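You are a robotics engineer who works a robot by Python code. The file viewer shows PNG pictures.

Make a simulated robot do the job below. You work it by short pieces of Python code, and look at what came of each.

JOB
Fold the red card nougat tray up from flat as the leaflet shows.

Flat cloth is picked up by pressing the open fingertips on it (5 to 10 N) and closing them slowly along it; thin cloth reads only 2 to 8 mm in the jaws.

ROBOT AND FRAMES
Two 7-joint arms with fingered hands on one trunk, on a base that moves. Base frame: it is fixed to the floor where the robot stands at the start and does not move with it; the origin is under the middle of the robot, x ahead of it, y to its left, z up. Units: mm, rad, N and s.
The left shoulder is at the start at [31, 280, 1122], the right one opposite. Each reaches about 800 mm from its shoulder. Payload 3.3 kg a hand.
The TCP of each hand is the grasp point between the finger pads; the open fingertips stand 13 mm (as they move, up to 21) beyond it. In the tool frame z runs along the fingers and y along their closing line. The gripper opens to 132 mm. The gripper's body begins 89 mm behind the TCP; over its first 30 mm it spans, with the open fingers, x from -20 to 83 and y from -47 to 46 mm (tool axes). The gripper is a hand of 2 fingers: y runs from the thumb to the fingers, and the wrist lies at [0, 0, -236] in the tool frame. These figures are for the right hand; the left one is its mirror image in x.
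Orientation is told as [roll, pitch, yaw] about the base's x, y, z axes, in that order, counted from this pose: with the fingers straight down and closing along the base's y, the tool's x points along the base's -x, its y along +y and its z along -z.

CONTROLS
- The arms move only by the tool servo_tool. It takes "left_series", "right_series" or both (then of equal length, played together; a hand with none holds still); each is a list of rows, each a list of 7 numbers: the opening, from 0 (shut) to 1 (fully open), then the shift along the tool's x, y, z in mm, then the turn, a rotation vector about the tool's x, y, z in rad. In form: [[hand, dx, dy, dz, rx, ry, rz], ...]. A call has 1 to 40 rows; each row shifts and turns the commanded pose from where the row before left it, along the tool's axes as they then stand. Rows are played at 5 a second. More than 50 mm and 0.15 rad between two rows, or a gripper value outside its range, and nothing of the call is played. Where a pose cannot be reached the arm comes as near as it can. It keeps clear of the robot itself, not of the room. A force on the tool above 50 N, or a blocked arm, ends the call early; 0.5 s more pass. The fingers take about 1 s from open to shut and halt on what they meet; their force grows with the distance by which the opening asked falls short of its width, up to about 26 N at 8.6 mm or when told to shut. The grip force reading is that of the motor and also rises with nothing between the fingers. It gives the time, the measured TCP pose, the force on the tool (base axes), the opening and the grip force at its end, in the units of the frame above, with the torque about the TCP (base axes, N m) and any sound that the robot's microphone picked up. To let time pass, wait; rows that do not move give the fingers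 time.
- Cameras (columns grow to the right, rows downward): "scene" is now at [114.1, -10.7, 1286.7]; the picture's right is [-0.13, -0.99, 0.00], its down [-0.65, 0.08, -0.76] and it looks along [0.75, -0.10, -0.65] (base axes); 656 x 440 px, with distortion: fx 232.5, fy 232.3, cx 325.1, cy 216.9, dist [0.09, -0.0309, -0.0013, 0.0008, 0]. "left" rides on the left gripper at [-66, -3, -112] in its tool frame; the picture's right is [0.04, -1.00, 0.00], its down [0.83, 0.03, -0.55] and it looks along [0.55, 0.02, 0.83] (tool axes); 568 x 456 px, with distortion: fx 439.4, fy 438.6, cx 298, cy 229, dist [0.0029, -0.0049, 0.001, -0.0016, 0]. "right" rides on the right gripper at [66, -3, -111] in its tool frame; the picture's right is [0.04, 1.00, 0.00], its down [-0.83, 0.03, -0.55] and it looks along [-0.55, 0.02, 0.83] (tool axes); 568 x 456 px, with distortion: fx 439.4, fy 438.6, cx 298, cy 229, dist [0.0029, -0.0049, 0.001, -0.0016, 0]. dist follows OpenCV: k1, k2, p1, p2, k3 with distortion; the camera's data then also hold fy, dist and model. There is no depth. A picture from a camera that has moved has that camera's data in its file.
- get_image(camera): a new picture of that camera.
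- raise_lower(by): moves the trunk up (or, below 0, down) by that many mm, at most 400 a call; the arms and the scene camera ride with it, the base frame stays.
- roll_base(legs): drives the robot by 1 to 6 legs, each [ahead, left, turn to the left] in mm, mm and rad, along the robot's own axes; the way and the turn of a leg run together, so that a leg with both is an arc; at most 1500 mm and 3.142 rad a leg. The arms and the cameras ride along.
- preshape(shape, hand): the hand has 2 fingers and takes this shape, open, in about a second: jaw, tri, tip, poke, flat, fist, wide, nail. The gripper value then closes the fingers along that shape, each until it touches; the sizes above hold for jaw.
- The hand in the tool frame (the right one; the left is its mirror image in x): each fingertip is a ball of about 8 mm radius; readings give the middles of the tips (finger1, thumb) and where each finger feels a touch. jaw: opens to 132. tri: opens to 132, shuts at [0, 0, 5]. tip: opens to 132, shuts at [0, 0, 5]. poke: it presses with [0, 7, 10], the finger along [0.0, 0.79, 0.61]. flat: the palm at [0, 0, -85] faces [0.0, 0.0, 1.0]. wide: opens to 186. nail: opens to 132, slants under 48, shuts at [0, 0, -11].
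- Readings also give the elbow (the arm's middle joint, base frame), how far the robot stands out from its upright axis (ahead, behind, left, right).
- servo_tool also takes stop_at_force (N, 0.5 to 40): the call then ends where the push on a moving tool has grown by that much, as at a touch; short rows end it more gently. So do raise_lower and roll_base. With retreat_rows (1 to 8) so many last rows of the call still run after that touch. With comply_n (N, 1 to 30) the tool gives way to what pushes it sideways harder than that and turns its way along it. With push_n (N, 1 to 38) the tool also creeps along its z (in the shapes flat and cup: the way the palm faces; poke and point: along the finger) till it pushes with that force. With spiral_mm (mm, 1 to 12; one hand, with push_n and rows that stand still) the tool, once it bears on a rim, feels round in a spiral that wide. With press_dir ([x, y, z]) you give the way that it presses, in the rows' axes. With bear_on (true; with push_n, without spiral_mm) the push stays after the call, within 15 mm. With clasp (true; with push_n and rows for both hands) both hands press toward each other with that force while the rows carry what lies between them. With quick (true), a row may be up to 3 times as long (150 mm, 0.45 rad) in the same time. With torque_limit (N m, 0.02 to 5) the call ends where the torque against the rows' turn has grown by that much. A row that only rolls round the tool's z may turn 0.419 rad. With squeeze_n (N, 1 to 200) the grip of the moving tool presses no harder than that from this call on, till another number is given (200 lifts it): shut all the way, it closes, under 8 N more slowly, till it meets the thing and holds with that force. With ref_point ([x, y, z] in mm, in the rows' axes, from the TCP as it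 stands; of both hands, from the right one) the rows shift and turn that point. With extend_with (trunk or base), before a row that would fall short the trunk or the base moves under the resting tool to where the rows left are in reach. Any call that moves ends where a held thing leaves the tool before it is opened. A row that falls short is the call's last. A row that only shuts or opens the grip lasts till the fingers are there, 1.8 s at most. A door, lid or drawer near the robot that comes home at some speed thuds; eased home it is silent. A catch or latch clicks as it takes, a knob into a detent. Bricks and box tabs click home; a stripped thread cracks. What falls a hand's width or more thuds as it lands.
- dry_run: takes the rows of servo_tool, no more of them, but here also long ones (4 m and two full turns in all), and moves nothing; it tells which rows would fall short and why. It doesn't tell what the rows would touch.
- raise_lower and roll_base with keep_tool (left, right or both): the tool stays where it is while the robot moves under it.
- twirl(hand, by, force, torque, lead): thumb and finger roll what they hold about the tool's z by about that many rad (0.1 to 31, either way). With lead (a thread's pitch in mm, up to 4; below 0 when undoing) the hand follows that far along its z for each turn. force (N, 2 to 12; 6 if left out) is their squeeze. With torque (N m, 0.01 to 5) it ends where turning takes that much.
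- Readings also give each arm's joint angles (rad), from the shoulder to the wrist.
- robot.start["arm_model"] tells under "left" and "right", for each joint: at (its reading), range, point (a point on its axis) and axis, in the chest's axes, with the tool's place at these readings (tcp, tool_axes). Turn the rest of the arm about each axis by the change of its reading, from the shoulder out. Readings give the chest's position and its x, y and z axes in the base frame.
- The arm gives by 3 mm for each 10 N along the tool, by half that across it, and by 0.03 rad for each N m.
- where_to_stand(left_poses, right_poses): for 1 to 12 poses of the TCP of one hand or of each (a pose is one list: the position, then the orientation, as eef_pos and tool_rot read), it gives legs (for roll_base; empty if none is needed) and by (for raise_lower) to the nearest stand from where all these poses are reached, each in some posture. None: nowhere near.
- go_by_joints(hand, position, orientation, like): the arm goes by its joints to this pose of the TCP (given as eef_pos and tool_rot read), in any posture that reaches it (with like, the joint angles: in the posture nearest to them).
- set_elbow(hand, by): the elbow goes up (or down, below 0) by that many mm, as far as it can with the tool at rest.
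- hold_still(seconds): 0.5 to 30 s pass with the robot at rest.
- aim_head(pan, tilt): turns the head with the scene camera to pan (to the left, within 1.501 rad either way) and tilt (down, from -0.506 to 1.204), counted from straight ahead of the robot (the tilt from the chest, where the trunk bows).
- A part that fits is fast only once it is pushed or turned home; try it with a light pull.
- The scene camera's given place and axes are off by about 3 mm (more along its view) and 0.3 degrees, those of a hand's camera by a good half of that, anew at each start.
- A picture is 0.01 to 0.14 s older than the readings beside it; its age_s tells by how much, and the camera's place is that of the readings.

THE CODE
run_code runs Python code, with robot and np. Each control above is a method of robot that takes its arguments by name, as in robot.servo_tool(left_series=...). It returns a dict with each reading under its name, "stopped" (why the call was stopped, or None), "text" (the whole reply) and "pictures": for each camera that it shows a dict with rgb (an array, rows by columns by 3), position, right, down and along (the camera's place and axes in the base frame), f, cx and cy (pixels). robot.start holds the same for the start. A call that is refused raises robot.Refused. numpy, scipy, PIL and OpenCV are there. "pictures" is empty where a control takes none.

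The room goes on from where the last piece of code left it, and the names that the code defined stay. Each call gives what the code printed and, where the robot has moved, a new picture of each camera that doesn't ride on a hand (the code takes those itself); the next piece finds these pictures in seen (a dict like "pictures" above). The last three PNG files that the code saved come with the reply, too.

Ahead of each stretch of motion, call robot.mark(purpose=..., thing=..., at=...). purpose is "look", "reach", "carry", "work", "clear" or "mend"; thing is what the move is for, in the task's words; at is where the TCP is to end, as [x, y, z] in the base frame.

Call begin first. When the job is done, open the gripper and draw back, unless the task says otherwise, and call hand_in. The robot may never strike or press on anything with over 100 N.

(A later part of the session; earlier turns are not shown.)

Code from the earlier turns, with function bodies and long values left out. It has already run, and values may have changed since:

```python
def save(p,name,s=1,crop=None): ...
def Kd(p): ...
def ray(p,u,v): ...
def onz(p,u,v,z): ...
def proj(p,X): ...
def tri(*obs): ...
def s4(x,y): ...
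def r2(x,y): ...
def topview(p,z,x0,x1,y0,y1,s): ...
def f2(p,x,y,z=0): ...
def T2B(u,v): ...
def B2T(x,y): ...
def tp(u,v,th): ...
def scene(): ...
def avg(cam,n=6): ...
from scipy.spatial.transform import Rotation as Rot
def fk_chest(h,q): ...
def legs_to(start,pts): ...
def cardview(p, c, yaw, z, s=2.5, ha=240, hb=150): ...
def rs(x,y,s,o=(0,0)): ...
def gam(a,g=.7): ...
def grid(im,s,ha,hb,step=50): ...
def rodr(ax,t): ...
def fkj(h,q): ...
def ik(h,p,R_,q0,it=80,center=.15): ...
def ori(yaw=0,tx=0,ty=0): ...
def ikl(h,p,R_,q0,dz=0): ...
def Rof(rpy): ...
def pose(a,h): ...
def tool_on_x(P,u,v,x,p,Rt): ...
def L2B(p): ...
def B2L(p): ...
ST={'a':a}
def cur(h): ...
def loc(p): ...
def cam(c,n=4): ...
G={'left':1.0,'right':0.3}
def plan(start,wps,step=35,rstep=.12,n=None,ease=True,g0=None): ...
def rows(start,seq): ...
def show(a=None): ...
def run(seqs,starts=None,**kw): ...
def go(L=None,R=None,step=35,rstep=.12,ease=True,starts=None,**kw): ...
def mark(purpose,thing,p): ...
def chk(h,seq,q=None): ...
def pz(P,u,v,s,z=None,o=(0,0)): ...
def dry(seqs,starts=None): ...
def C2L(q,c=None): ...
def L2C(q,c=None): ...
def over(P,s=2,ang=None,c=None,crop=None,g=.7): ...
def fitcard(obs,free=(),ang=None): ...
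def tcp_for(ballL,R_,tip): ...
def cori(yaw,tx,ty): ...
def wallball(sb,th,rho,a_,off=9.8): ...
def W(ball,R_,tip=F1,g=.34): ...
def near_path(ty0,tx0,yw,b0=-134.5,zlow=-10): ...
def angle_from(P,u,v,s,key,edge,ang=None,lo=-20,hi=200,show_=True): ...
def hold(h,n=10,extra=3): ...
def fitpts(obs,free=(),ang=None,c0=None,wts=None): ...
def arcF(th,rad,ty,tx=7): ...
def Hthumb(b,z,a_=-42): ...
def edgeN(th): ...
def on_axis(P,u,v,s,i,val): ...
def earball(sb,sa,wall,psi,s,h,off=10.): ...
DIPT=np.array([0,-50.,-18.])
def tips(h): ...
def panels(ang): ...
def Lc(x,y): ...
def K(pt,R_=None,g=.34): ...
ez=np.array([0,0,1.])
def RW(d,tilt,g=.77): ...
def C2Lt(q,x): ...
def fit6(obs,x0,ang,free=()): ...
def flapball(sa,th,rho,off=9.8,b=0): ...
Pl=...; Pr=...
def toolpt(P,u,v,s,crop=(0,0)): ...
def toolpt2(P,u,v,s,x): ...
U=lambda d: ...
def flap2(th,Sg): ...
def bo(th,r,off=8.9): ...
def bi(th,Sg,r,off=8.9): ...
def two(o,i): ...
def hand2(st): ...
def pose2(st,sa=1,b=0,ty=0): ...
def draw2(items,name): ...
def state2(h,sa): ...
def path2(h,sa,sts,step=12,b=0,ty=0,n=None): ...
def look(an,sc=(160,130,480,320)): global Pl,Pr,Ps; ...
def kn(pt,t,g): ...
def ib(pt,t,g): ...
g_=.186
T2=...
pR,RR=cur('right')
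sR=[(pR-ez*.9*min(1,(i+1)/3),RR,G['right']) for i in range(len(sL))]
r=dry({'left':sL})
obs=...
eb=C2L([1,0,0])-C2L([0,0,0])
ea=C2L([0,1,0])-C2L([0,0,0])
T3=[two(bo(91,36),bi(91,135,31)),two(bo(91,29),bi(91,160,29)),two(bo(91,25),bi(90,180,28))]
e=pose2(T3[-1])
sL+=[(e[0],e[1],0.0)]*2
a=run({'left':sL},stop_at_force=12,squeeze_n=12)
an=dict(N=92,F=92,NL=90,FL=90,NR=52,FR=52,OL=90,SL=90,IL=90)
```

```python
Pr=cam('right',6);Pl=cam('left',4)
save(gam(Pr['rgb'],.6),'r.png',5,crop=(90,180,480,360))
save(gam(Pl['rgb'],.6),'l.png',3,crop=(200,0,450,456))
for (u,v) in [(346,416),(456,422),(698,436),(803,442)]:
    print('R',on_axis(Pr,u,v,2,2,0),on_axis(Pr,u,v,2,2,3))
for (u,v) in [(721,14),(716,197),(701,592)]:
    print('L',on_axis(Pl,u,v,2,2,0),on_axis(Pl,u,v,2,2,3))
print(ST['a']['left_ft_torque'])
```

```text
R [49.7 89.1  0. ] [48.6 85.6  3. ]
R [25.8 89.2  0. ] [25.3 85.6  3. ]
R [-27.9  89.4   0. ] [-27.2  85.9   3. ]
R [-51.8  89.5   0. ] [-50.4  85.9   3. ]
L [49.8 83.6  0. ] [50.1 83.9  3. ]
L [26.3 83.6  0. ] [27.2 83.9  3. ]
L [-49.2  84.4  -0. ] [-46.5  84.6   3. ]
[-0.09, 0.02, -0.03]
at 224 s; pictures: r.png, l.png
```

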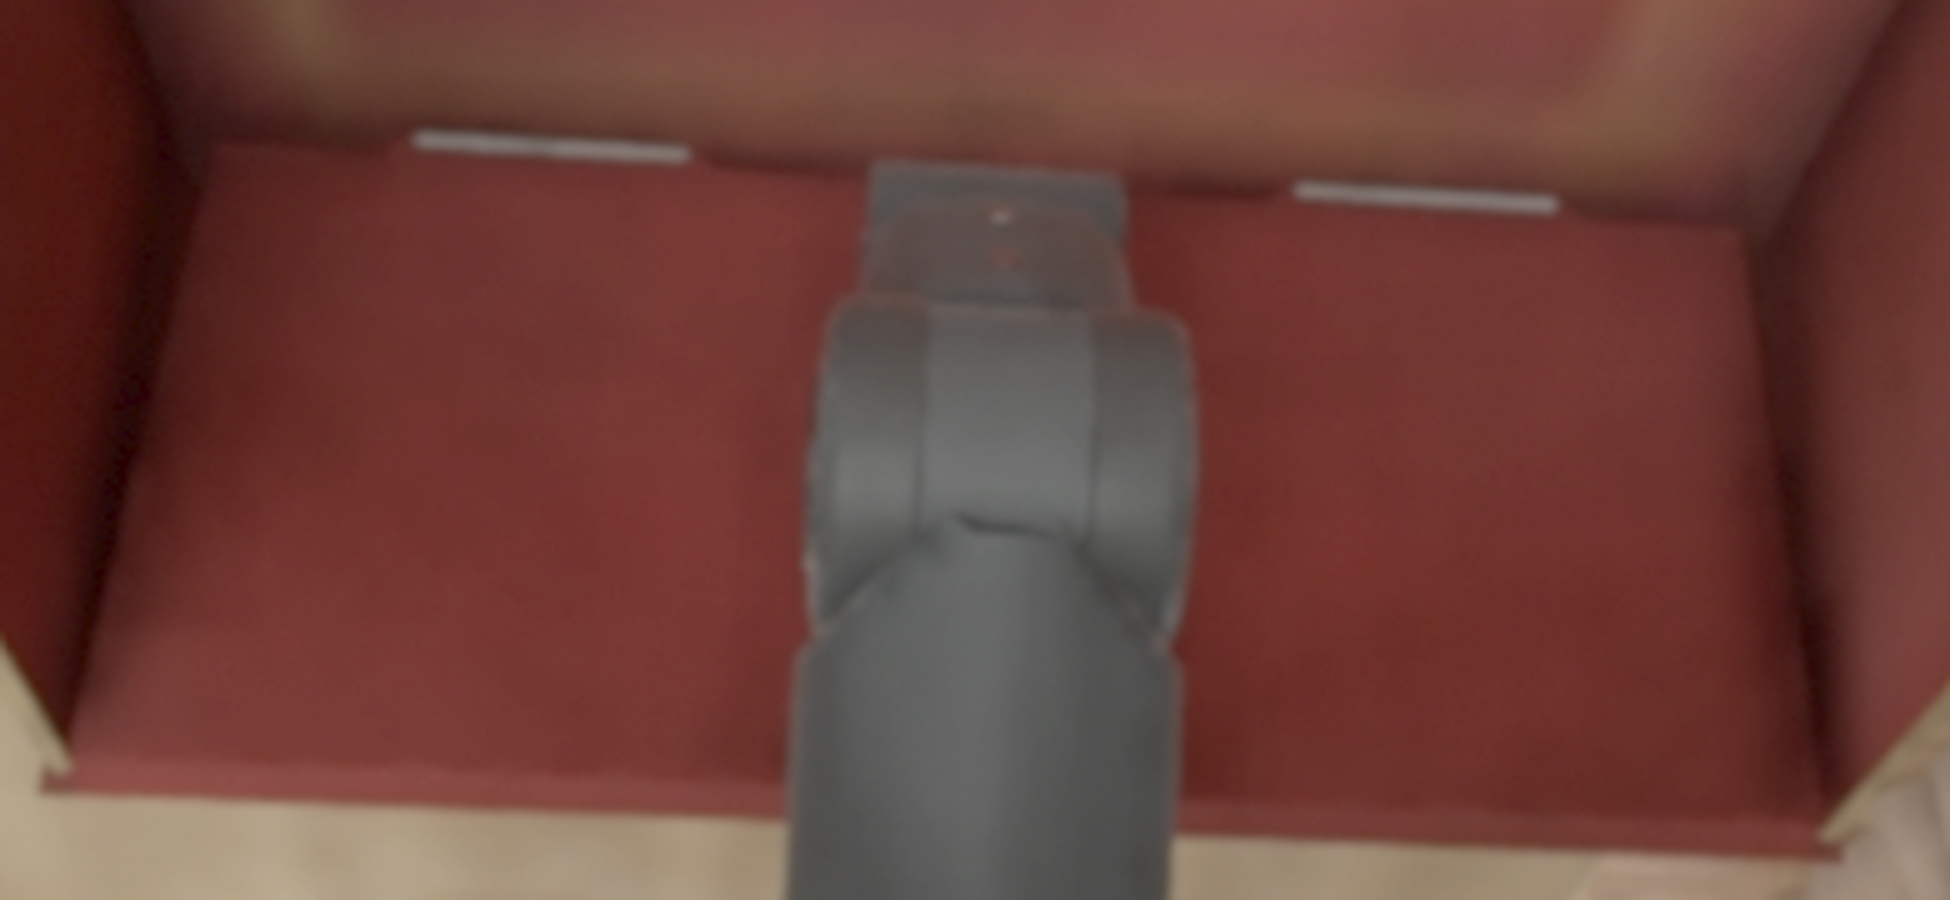

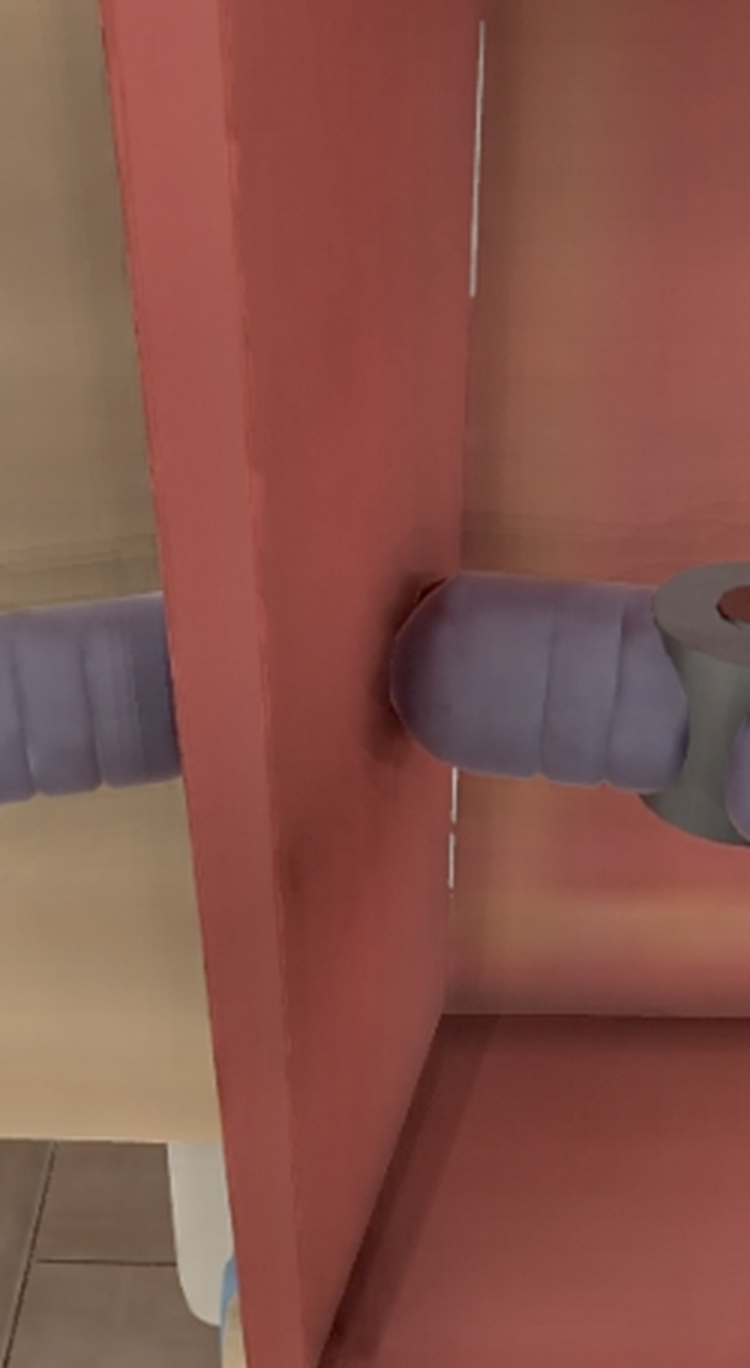

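```python
pL,RL_=cur('left'); mid=np.array([0,0,-13.]); m0=pL+RL_@mid
def LW(dz,tilt,da=0,g=0.):
    R_=Rot.from_rotvec(eb*np.radians(tilt)).as_matrix()@RL_
    return (tcp_for(m0+dz*ez+da*ea,R_,mid),R_,g)
sL=[LW(.6,-1.2),LW(1.4,-2.6),LW(2,-4),LW(2,-4),LW(2,-4)]
a=run({'left':sL},squeeze_n=20)
print(tips('left'),tips('right')); print([l for l in a['text'].split('\n') if 'sound' in l or 'click' in l])
look(an)
```

```text
t 225.4 stopped: None
left [406.9  60.5 856.1] [ 2.  -1.   0.3] F [-0.3  0.3 -0.4] open 6.6 grip 20.5 [[0.0, 8.9, -13.3], [0.2, -10.3, -13.4]] q [ 2.  -0.  -2.   1.5 -1.1  0.4 -1.6]
right [407.3  -4.3 882.1] [94.2 18.2  1.5] F [1.4 0.6 0.2] open 141.8 grip 3.1 [[0.2, 79.4, 1.5], [0.0, -80.4, 1.7]] q [ 1.9  0.1 -1.8  1.5 -1.1  0.3 -0.2]
   left_mean force : [-0.54, -0.75, 0.39]
   left_touch : [[0.1, 1.0, -8.8], [-0.9, -5.3, -11.9]]
   right_mean force : [0.51, 0.94, 1.11]
   right_touch : [[1.2, 70.1, -11.9], [0.1, -71.5, -11.9]]
   left joints allow a turn about the tool's z of : [1.745, -4.712]
[array([  0.1, 110.7,  27.4]), array([-0.2, 91.5, 27.9])] [array([-81.6,  34.7,  39. ]), array([78.1, 39.6, 38.5])]
[]
at 225 s; pictures: scene, s.png, l.png, r.png
```

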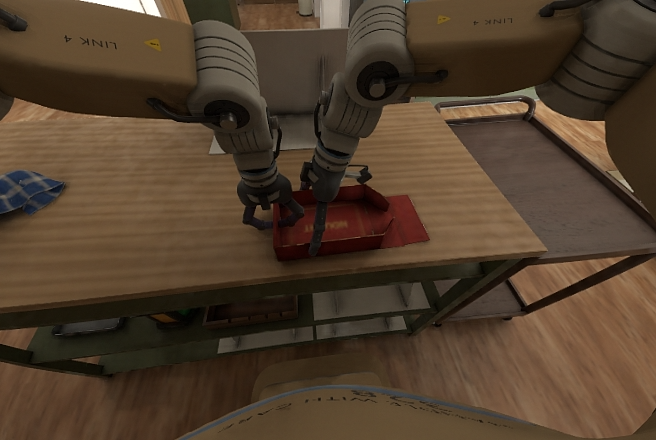

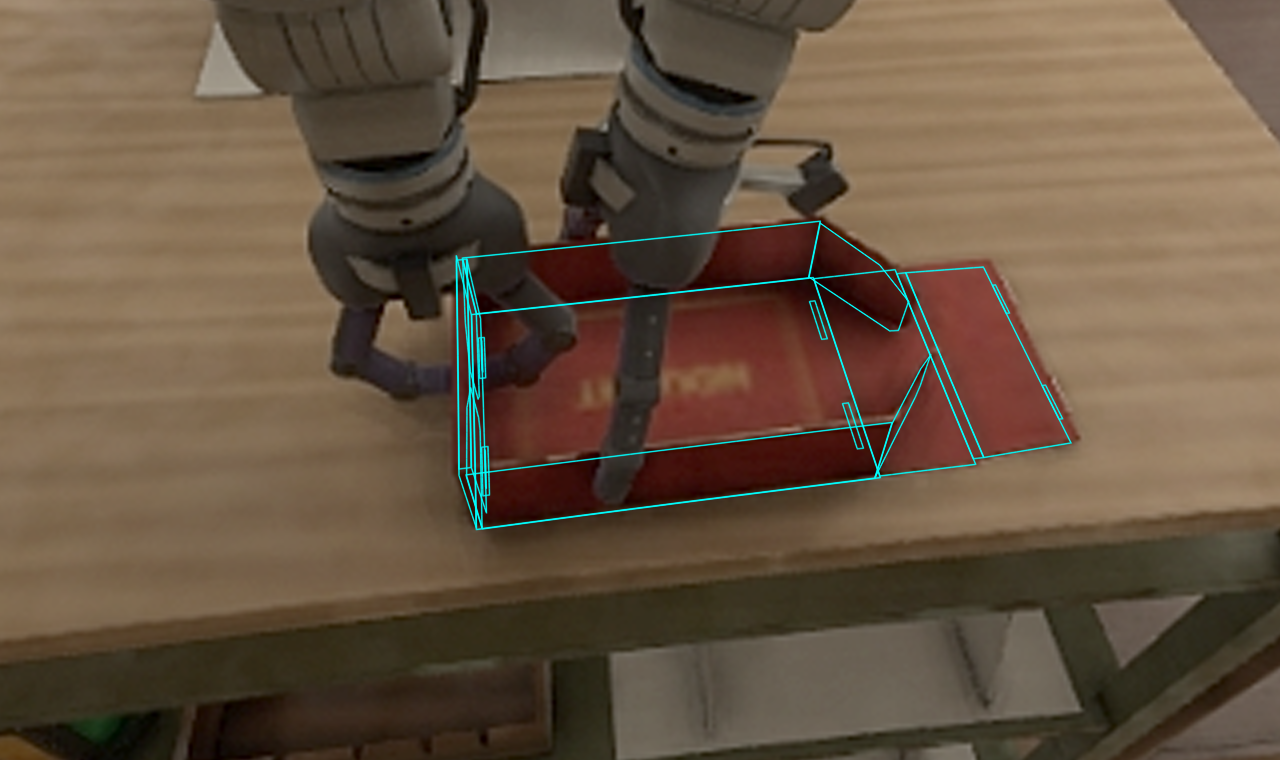

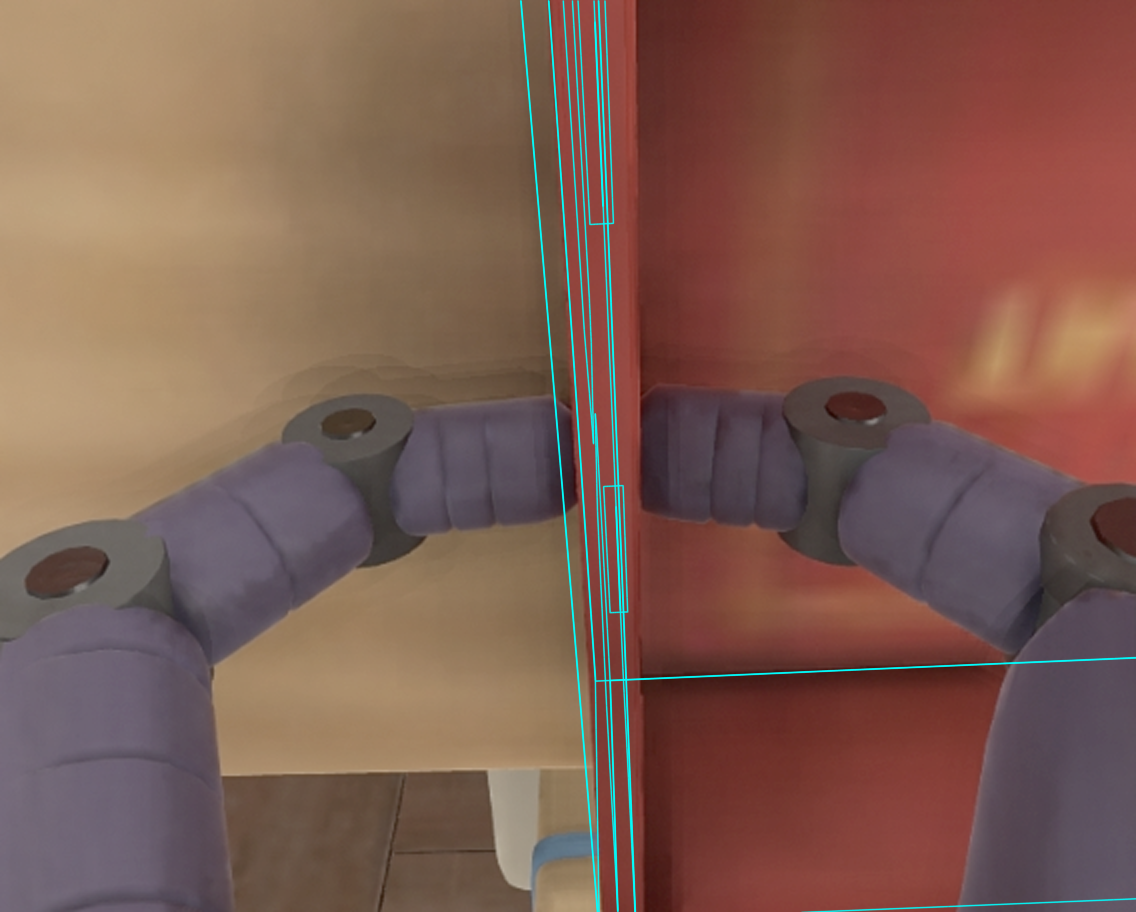

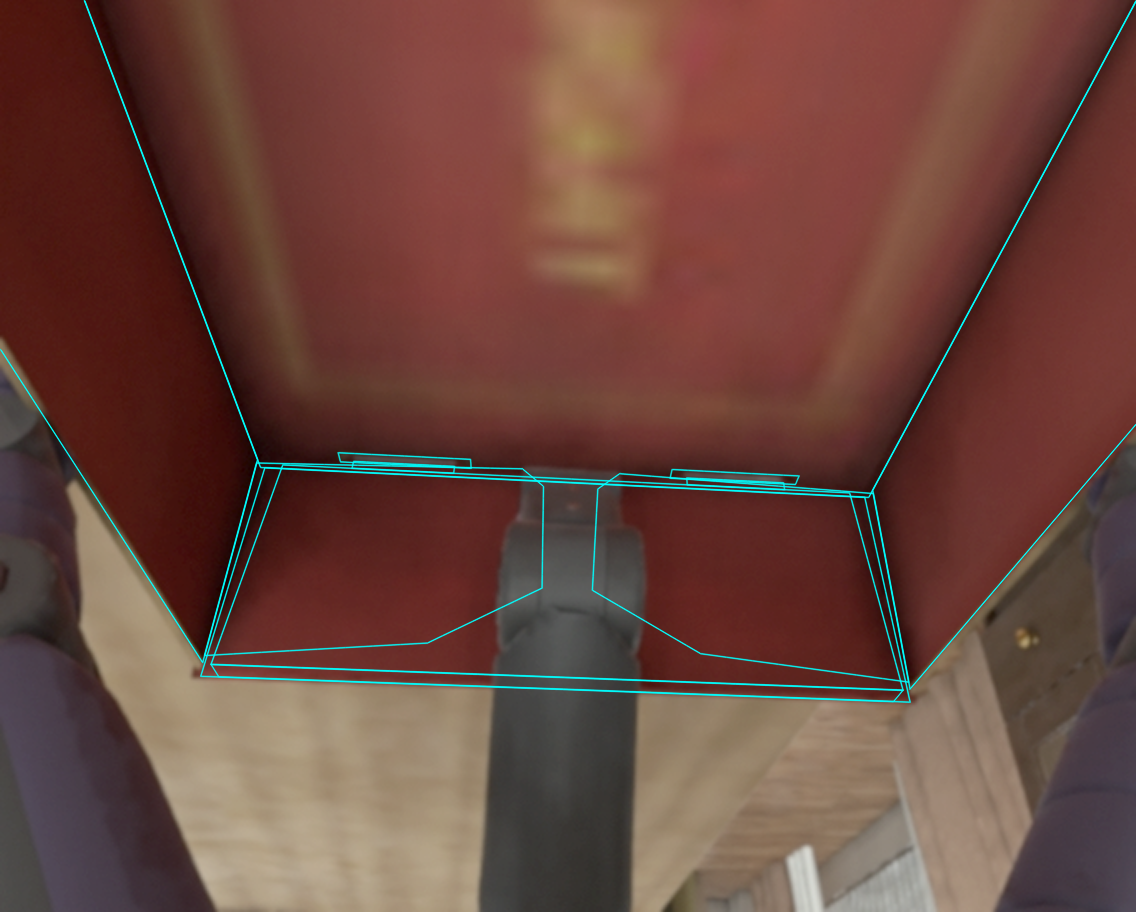

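```python
print(a['text'])
Pr=cam('right',8)
save(gam(Pr['rgb'],.5),'r.png',7,crop=(140,205,430,275))
save(gam(cam('left',4)['rgb'],.6),'l.png',3,crop=(220,0,420,456))
```

```text
clock: 225.4
left_eef_pos: [662.2, 184.1, 856.1]
left_tool_rot: [-0.018, 0.005, -0.343]
left_contact_force: [-0.2, 0.4, -0.4]
left_mean force: [-0.54, -0.75, 0.39]
left_ft_torque: [0.06, -0.05, -0.02]
left_opening: 6.6
left_grip_force: 20.5
left_shape: nail
left_fingertips: [[0.0, 8.9, -13.3], [0.2, -10.3, -13.4]]
left_touch: [[0.1, 1.0, -8.8], [-0.9, -5.3, -11.9]]
left_joint angles: [2.002, -0.04, -2.019, 1.457, -1.133, 0.431, -1.593]
left_elbow: [632.2, 392.4, 1219.3]
right_eef_pos: [638.6, 123.7, 882.1]
right_tool_rot: [0.003, -0.318, 1.261]
right_contact_force: [1.5, 0.0, 0.2]
right_mean force: [0.51, 0.94, 1.11]
right_ft_torque: [0.0, 0.11, 0.0]
right_opening: 141.8
right_grip_force: 3.1
right_shape: wide
right_fingertips: [[0.2, 79.4, 1.5], [0.0, -80.4, 1.7]]
right_touch: [[1.2, 70.1, -11.9], [0.1, -71.5, -11.9]]
right_joint angles: [1.888, 0.094, -1.784, 1.471, -1.084, 0.354, -0.171]
right_elbow: [444.6, -97.0, 1195.4]
left joints allow a turn about the tool's z of: [1.745, -4.712]
trunk travel left (down, up): [-403.0, 358.0]
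robot x, y, heading: [261.7, 278.1, -0.377]
stands out: [501.0, 306.0, 340.0, 343.0]
chest position: [273.7, 272.3, 1123.3]
chest axes: [[0.927, -0.371, -0.0542], [0.3716, 0.9284, 0.0001], [0.0503, -0.0203, 0.9985]]
head pan, tilt: [-0.101, 0.901]
at 225 s; pictures: l.png
```

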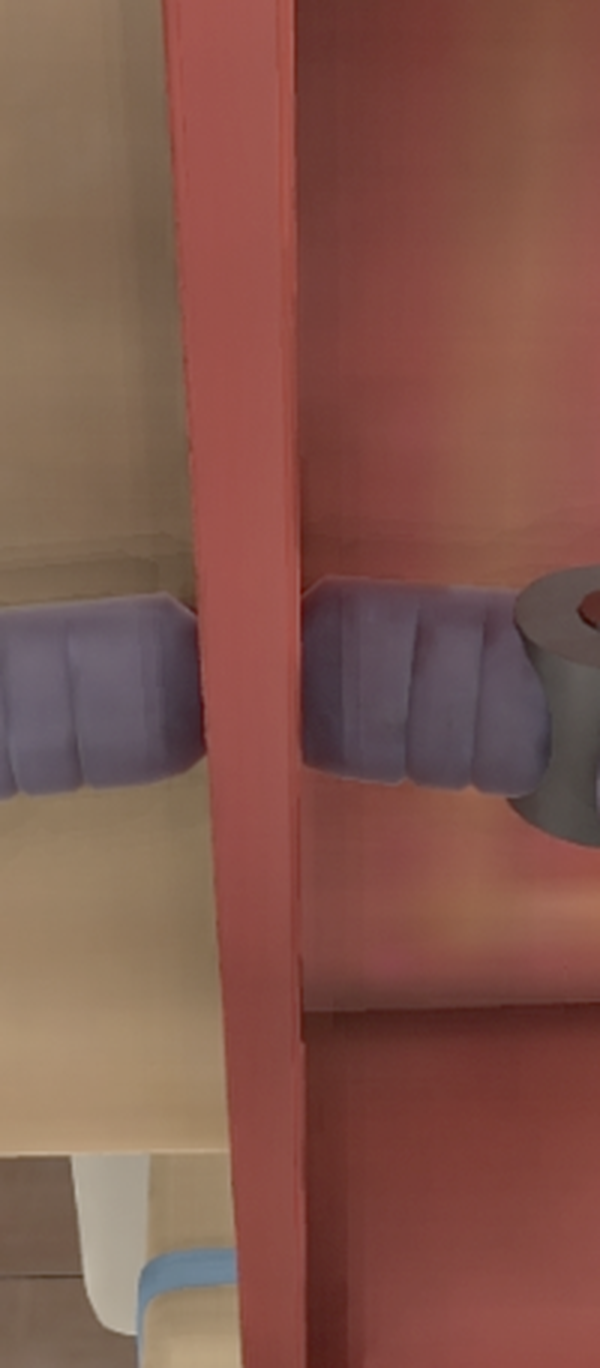

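```python
pL,RL_=cur('left'); m0=pL+RL_@mid
sL=[LW(-.5,1),LW(-1,2),LW(-1,3),LW(-1,3),LW(-1,3),LW(-1,3),LW(-1,3)]
a=run({'left':sL},push_n=10)
print(tips('left'),tips('right'))
Pr=cam('right',8)
save(gam(Pr['rgb'],.5),'r.png',6,crop=(140,205,430,275))
save(gam(cam('left',4)['rgb'],.6),'l.png',2)
```

```text
t 226.9 stopped: None
left [407.9  61.8 855. ] [1.9 1.9 0.2] F [-2.1 -0.6  9.4] open 5.7 grip 19.8 [[-0.2, 8.4, -13.1], [0.2, -10.3, -13.4]] q [ 2.  -0.1 -2.   1.4 -1.2  0.5 -1.6]
right [406.9  -4.4 882. ] [94.4 18.2  1.5] F [0.7 0.1 0.3] open 141.8 grip 2.8 [[0.2, 79.4, 1.5], [0.0, -80.4, 1.7]] q [ 1.9  0.1 -1.8  1.5 -1.1  0.4 -0.2]
   left_mean force : [0.24, 0.51, 9.27]
   left_touch : [[0.0, 2.1, -9.2], [-0.4, -3.5, -10.0]]
   right_mean force : [-0.01, -0.5, 1.32]
   right_touch : [[1.8, 69.9, -11.8], [-0.2, -70.5, -11.4]]
   left joints allow a turn about the tool's z of : [1.571, -4.712]
[array([  1.3, 110.9,  26.6]), array([ 0.8, 92.2, 26.3])] [array([-82. ,  34.5,  38.9]), array([77.7, 39.8, 38.4])]
at 227 s; pictures: scene, r.png, l.png
```

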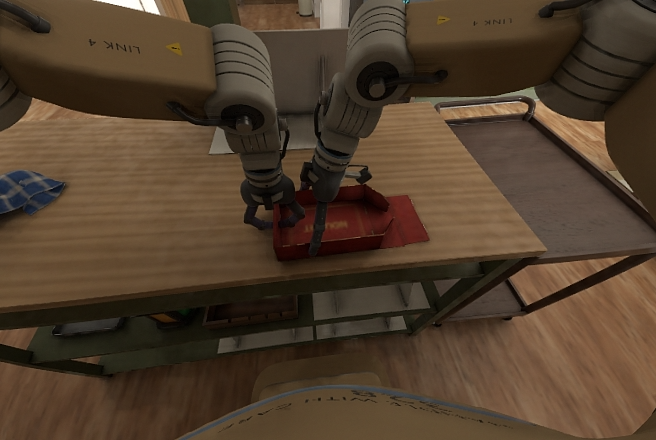

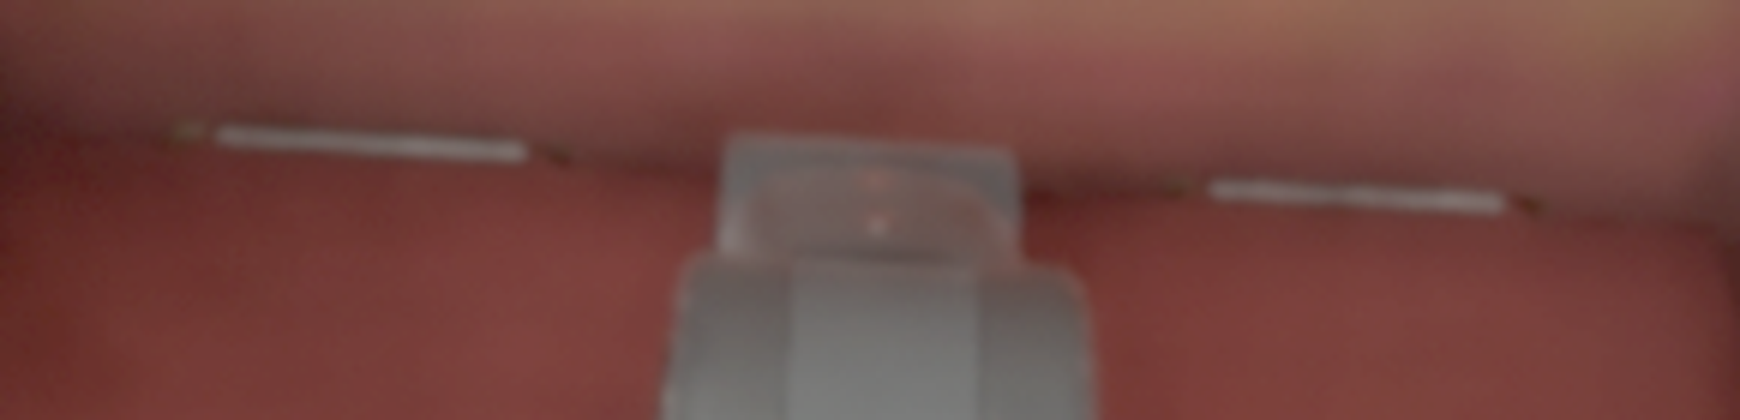

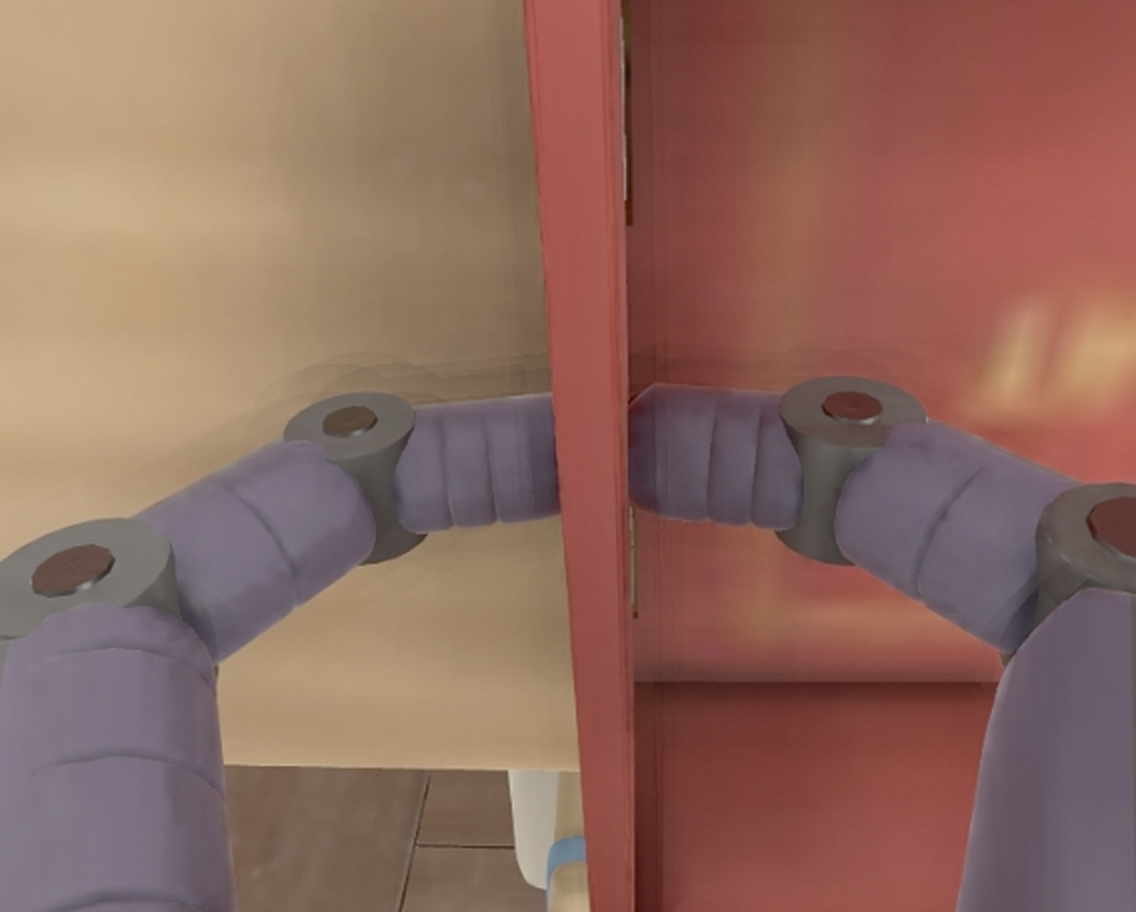

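```python
pL,RL_=cur('left')
a=run({'left':[(pL,RL_,0.)]*7},push_n=20,squeeze_n=12)
print(tips('left'),tips('right'))
Pr=cam('right',8)
save(gam(Pr['rgb'],.5),'r.png',6,crop=(140,205,430,275))
save(gam(cam('left',4)['rgb'],.6),'l.png',2)
```

```text
t 228.7 stopped: None
left [407.1  61.6 846.2] [1.9 1.8 0.2] F [-0.9 -0.2 11.1] open 6.5 grip 11.8 [[-0.2, 8.4, -13.1], [0.2, -10.3, -13.4]] q [ 2.  -0.1 -2.   1.4 -1.1  0.4 -1.6]
right [407.2  -4.6 882.6] [94.3 18.2  1.3] F [ 1.9 -0.7  1.9] open 140.1 grip 3.0 [[0.3, 80.7, 1.7], [0.0, -81.5, 2.4]] q [ 1.9  0.1 -1.8  1.5 -1.1  0.3 -0.2]
   left_mean force : [-0.3, -0.42, 12.73]
   left_touch : [[0.8, 1.2, -9.2], [-0.5, -3.6, -10.2]]
   right_mean force : [0.91, -0.43, 1.19]
   right_touch : [[1.3, 70.5, -12.3], [0.5, -72.0, -10.7]]
   left joints allow a turn about the tool's z of : [1.571, -4.712]
   heard : click, click
[array([  0.5, 110.7,  17.8]), array([-0. , 92. , 17.5])] [array([-83. ,  34.2,  39. ]), array([79.1, 39.9, 38.6])]
at 229 s; pictures: scene, r.png, l.png
```

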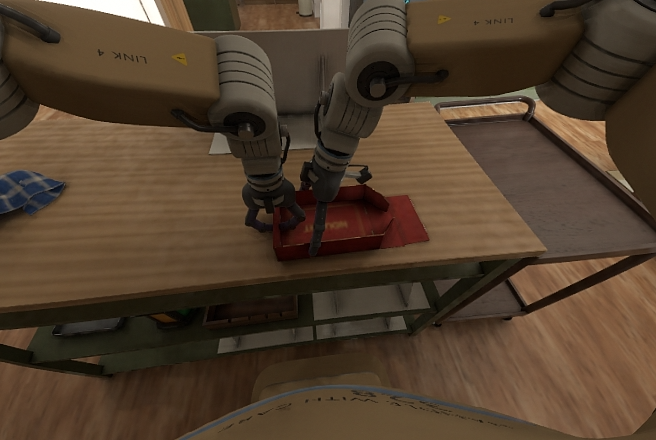

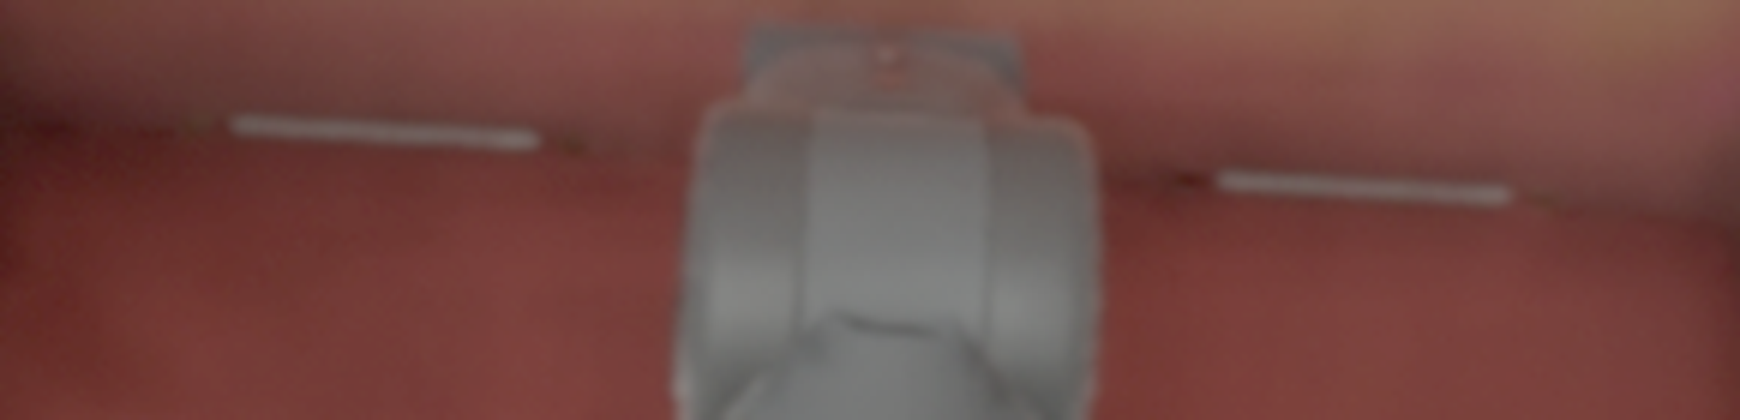

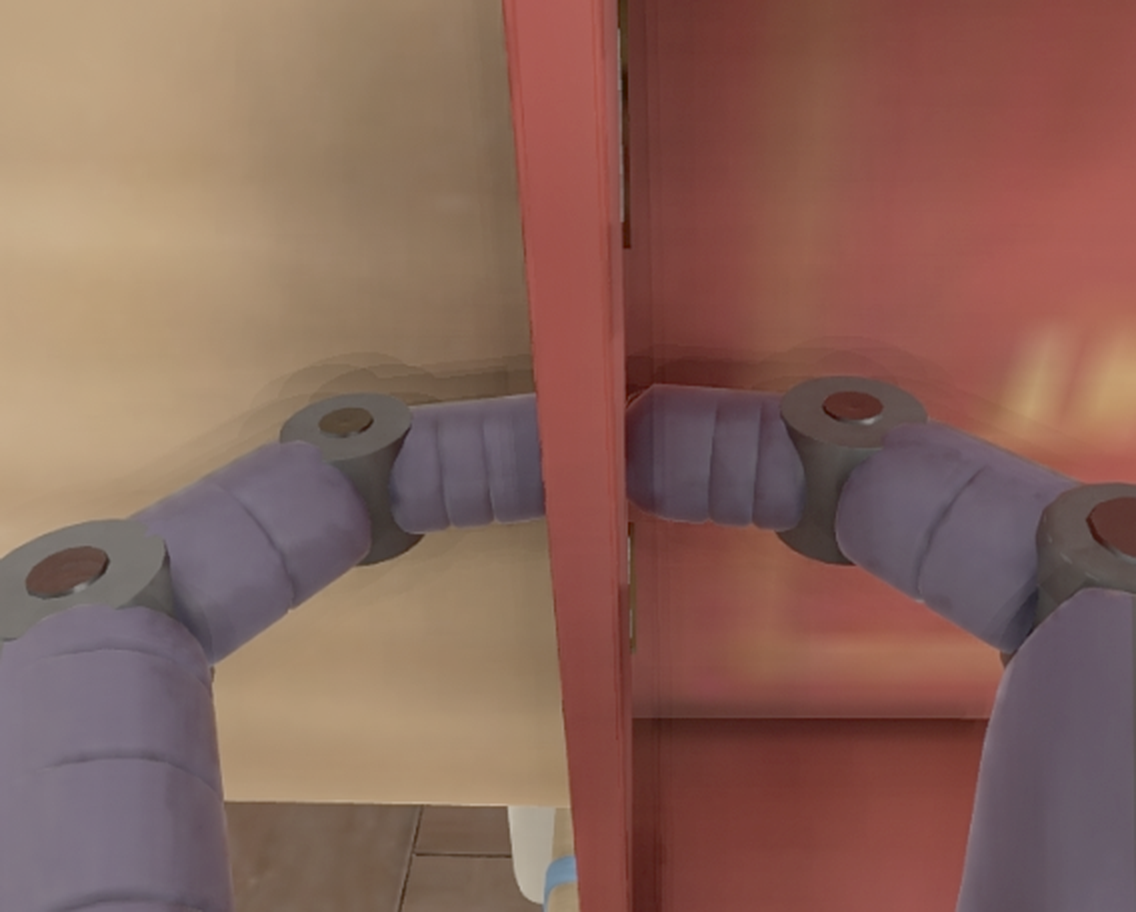

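```python
CARD=dict(x=409.5,y=-42.5,yaw=2.3)
eb=C2L([1,0,0])-C2L([0,0,0]); ea=C2L([0,1,0])-C2L([0,0,0])
Rr=cori(180,7,-4)
def KR(pt,R_=None,g=.34): R_=Rr if R_ is None else R_;return (tcp_for(pt,R_,DIPT),R_,g)
def pose2(st,sa=1,b=0,ty=0):
    a_,h_,t,g=st;R_=cori(0 if sa>0 else 180,-sa*t,ty);return (tcp_for(C2L([b,sa*a_,h_]),R_,[0,g*66+8,-11]),R_,float(max(g,0)))
def state2(h,sa):
    p,R_=cur(h);g=G[h];q=L2C(p+R_@np.array([0,g*66+8,-11]));z=R_[:,2]
    return (sa*q[1],q[2],np.degrees(np.arctan2(-sa*(z@ea),-z[2])),g)
pL,RL_=cur('left');pR,RR=cur('right')
RgL=cori(90,-19,1.5); GP=np.array([0,0,-10.])
gripL=tcp_for(C2L([0,-24,50.5]),RgL,GP)
wL=[(pL+ez*3,RL_,.2),(pL+ez*30,cori(0,-2,0),.34),(C2L([0,100,72]),cori(8,-8,0),.34),(C2L([0,50,88]),cori(55,-15,1),.34),(C2L([0,-12,82]),RgL,.34)]
wR=[(pR+ez*1,RR,.9),(pR+ez*22-ea*8,RR,.93),(C2L([0,-20,80]),cori(100,17,1),.93),(C2L([20,-120,88]),cori(140,12,-1),.93),(C2L([50,-195,78]),Rr,.93)]
n=15
sL=plan(cur('left'),wL,step=22,rstep=.15,g0=0.);sR=plan(cur('right'),wR,step=28,rstep=.15,g0=.73);print(len(sL),len(sR))
n=max(len(sL),len(sR))
sL=plan(cur('left'),wL,step=22,rstep=.15,g0=0.,n=n);sR=plan(cur('right'),wR,step=28,rstep=.15,g0=.73,n=n)
for a_,b_ in zip(sL,sR): print(L2C(a_[0]),round(a_[2],2),L2C(b_[0]),round(b_[2],2))
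print(np.abs(np.linalg.norm(np.array(rows(cur('left'),sL))[:,4:],axis=1)).max().round(3),np.linalg.norm(np.array(rows(cur('right'),sR))[:,4:],axis=1).max().round(3))
sweepF=[KR(earball(1,-1,90,psi,45,31,11)) for psi in [45,80,120,164,100]]
sweepN=[KR(earball(-1,-1,90,psi,45,31,11)) for psi in [45,80,120,164,100]]
r=dry({'left':sL+[(gripL,RgL,.34)]*12,'right':sR+sweepF+sweepN+[pose2((258,25,35,.34),-1),pose2(T3[-1],-1)]})
```

```text
19 18
[  1.8 104.2   4.4] 0.02 [-0.7 38.  40.8] 0.75
[  1.8 104.2   4.8] 0.08 [-0.7 38.  41. ] 0.82
[  1.8 104.2   6.5] 0.17 [-0.7 38.  41.6] 0.89
[  1.8 104.2  17.6] 0.29 [-0.7 31.3 61. ] 0.93
[  1.7 104.   41.2] 0.34 [-0.7 12.2 72.5] 0.93
[  0.4 101.8  64.7] 0.34 [ -0.2 -14.1  79.1] 0.93
[-0.  98.4 74.3] 0.34 [  1.2 -35.2  81.9] 0.93
[-0.1 92.9 78.8] 0.34 [  4.  -55.1  84.2] 0.93
[-0.1 85.6 82.4] 0.34 [  7.8 -74.   85.9] 0.93
[-0.1 76.7 85.1] 0.34 [ 12.2 -92.1  87.2] 0.93
[-0.  66.9 86.9] 0.34 [  16.9 -109.1   87.9] 0.93
[-0.  56.5 87.8] 0.34 [  21.5 -125.1   88. ] 0.93
[ 0.  45.8 88. ] 0.34 [  26.3 -140.4   87.4] 0.93
[-0.  33.8 87.5] 0.34 [  31.5 -154.9   86.1] 0.93
[-0.  20.2 86.5] 0.34 [  37.1 -168.8   84.1] 0.93
[-0.   6.7 85. ] 0.34 [  42.6 -180.7   81.8] 0.93
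[ 0.  -3.6 83.5] 0.34 [  46.6 -188.8   79.8] 0.93
[-0.  -9.9 82.4] 0.34 [  49.2 -193.5   78.5] 0.93
[ -0. -12.  82.] 0.34 [  50. -195.   78.] 0.93
0.152 0.147
DRY every row is in reach
left fingertips at the last pose, as now bent (base frame): [[612.0, 70.0, 889.0], [629.0, 64.0, 889.0]]
right fingertips at the last pose, as now bent (base frame): [[566.0, -86.0, 855.0], [619.0, 66.0, 847.0]]
at 229 s; pictures: scene
```

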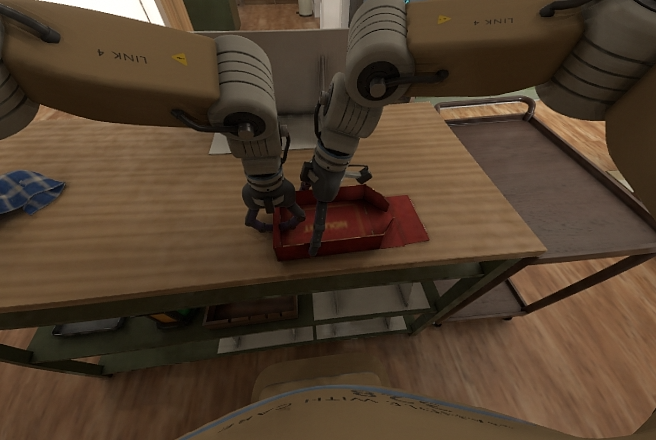

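```python
wL=[(pL+ez*2,RL_,.2),(pL+ez*30,cori(0,-2,0),.25),(C2L([0,100,72]),cori(8,-8,0),.25),(C2L([0,50,88]),cori(55,-15,1),.6),(C2L([0,-12,80]),RgL,.95)]
sL=plan(cur('left'),wL,step=22,rstep=.15,g0=0.,n=21);sR=plan(cur('right'),wR,step=28,rstep=.15,g0=.73,n=21)
print([round(s[2],2) for s in sL],[round(L2C(s[0])[2]) for s in sL])
mx=max(np.linalg.norm(np.array(rows(cur(h),s))[:,4:],axis=1).max() for h,s in(('left',sL),('right',sR)));print(mx)
if mx<.15:
    mark('reach','long walls and right ears',sR[-1][0])
    a=run({'left':sL,'right':sR})
    if not a['stopped']:
        ST['a']=robot.preshape(shape='wide',hand='left');G['left']=1.
        ST['a']=robot.preshape(shape='nail',hand='right');G['right']=1.
        show()
    an=dict(N=88,F=88,NL=90,FL=90,NR=52,FR=52,OL=90,SL=90,IL=90)
    look(an,sc=(200,130,520,320))
```

```text
[0.02, 0.08, 0.16, 0.22, 0.25, 0.25, 0.25, 0.26, 0.29, 0.34, 0.4, 0.47, 0.54, 0.6, 0.67, 0.73, 0.8, 0.87, 0.91, 0.94, 0.95] [4, 5, 5, 9, 30, 51, 70, 75, 79, 82, 85, 87, 88, 88, 88, 87, 85, 83, 82, 80, 80]
0.13801345286340502
t 234.9 stopped: None
left [410.6 -52.9 915.8] [ 92.8 -18.8   0.8] F [0.4 0.1 0.8] open 123.6 grip 0.1 [[-0.4, 71.3, 5.5], [1.1, -70.5, 4.4]] q [ 1.9 -0.1 -1.6  1.2 -1.2  0.4 -0.1]
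right [ 467.7 -235.   918.6] [-178.     7.3   -3.5] F [ 0.   0.2 -0.1] open 172.3 grip 0.0 [[0.1, 95.9, -8.1], [0.1, -95.6, -9.1]] q [ 2.2  0.4 -2.2  1.5 -1.   0.6 -2.1]
   left joints allow a turn about the tool's z of : [3.491, -3.142]
   right joints allow a turn about the tool's z of : [5.236, -1.047]
t 236.7 stopped: None
left [410.6 -53.1 915.8] [ 92.8 -18.8   0.8] F [-0.8 -0.2 -0.7] open 184.2 grip 0.0 [[0.1, 101.4, -12.0], [0.2, -101.5, -15.1]] q [ 1.9 -0.1 -1.6  1.2 -1.2  0.4 -0.1]
right [ 467.6 -235.3  918.5] [-178.     7.3   -3.5] F [-0.4  0.2  0.4] open 131.5 grip 0.0 [[-0.3, 73.9, 4.9], [-1.0, -74.7, 4.6]] q [ 2.2  0.4 -2.2  1.5 -1.   0.6 -2.1]
at 237 s; pictures: scene, s.png, l.png, r.png
```

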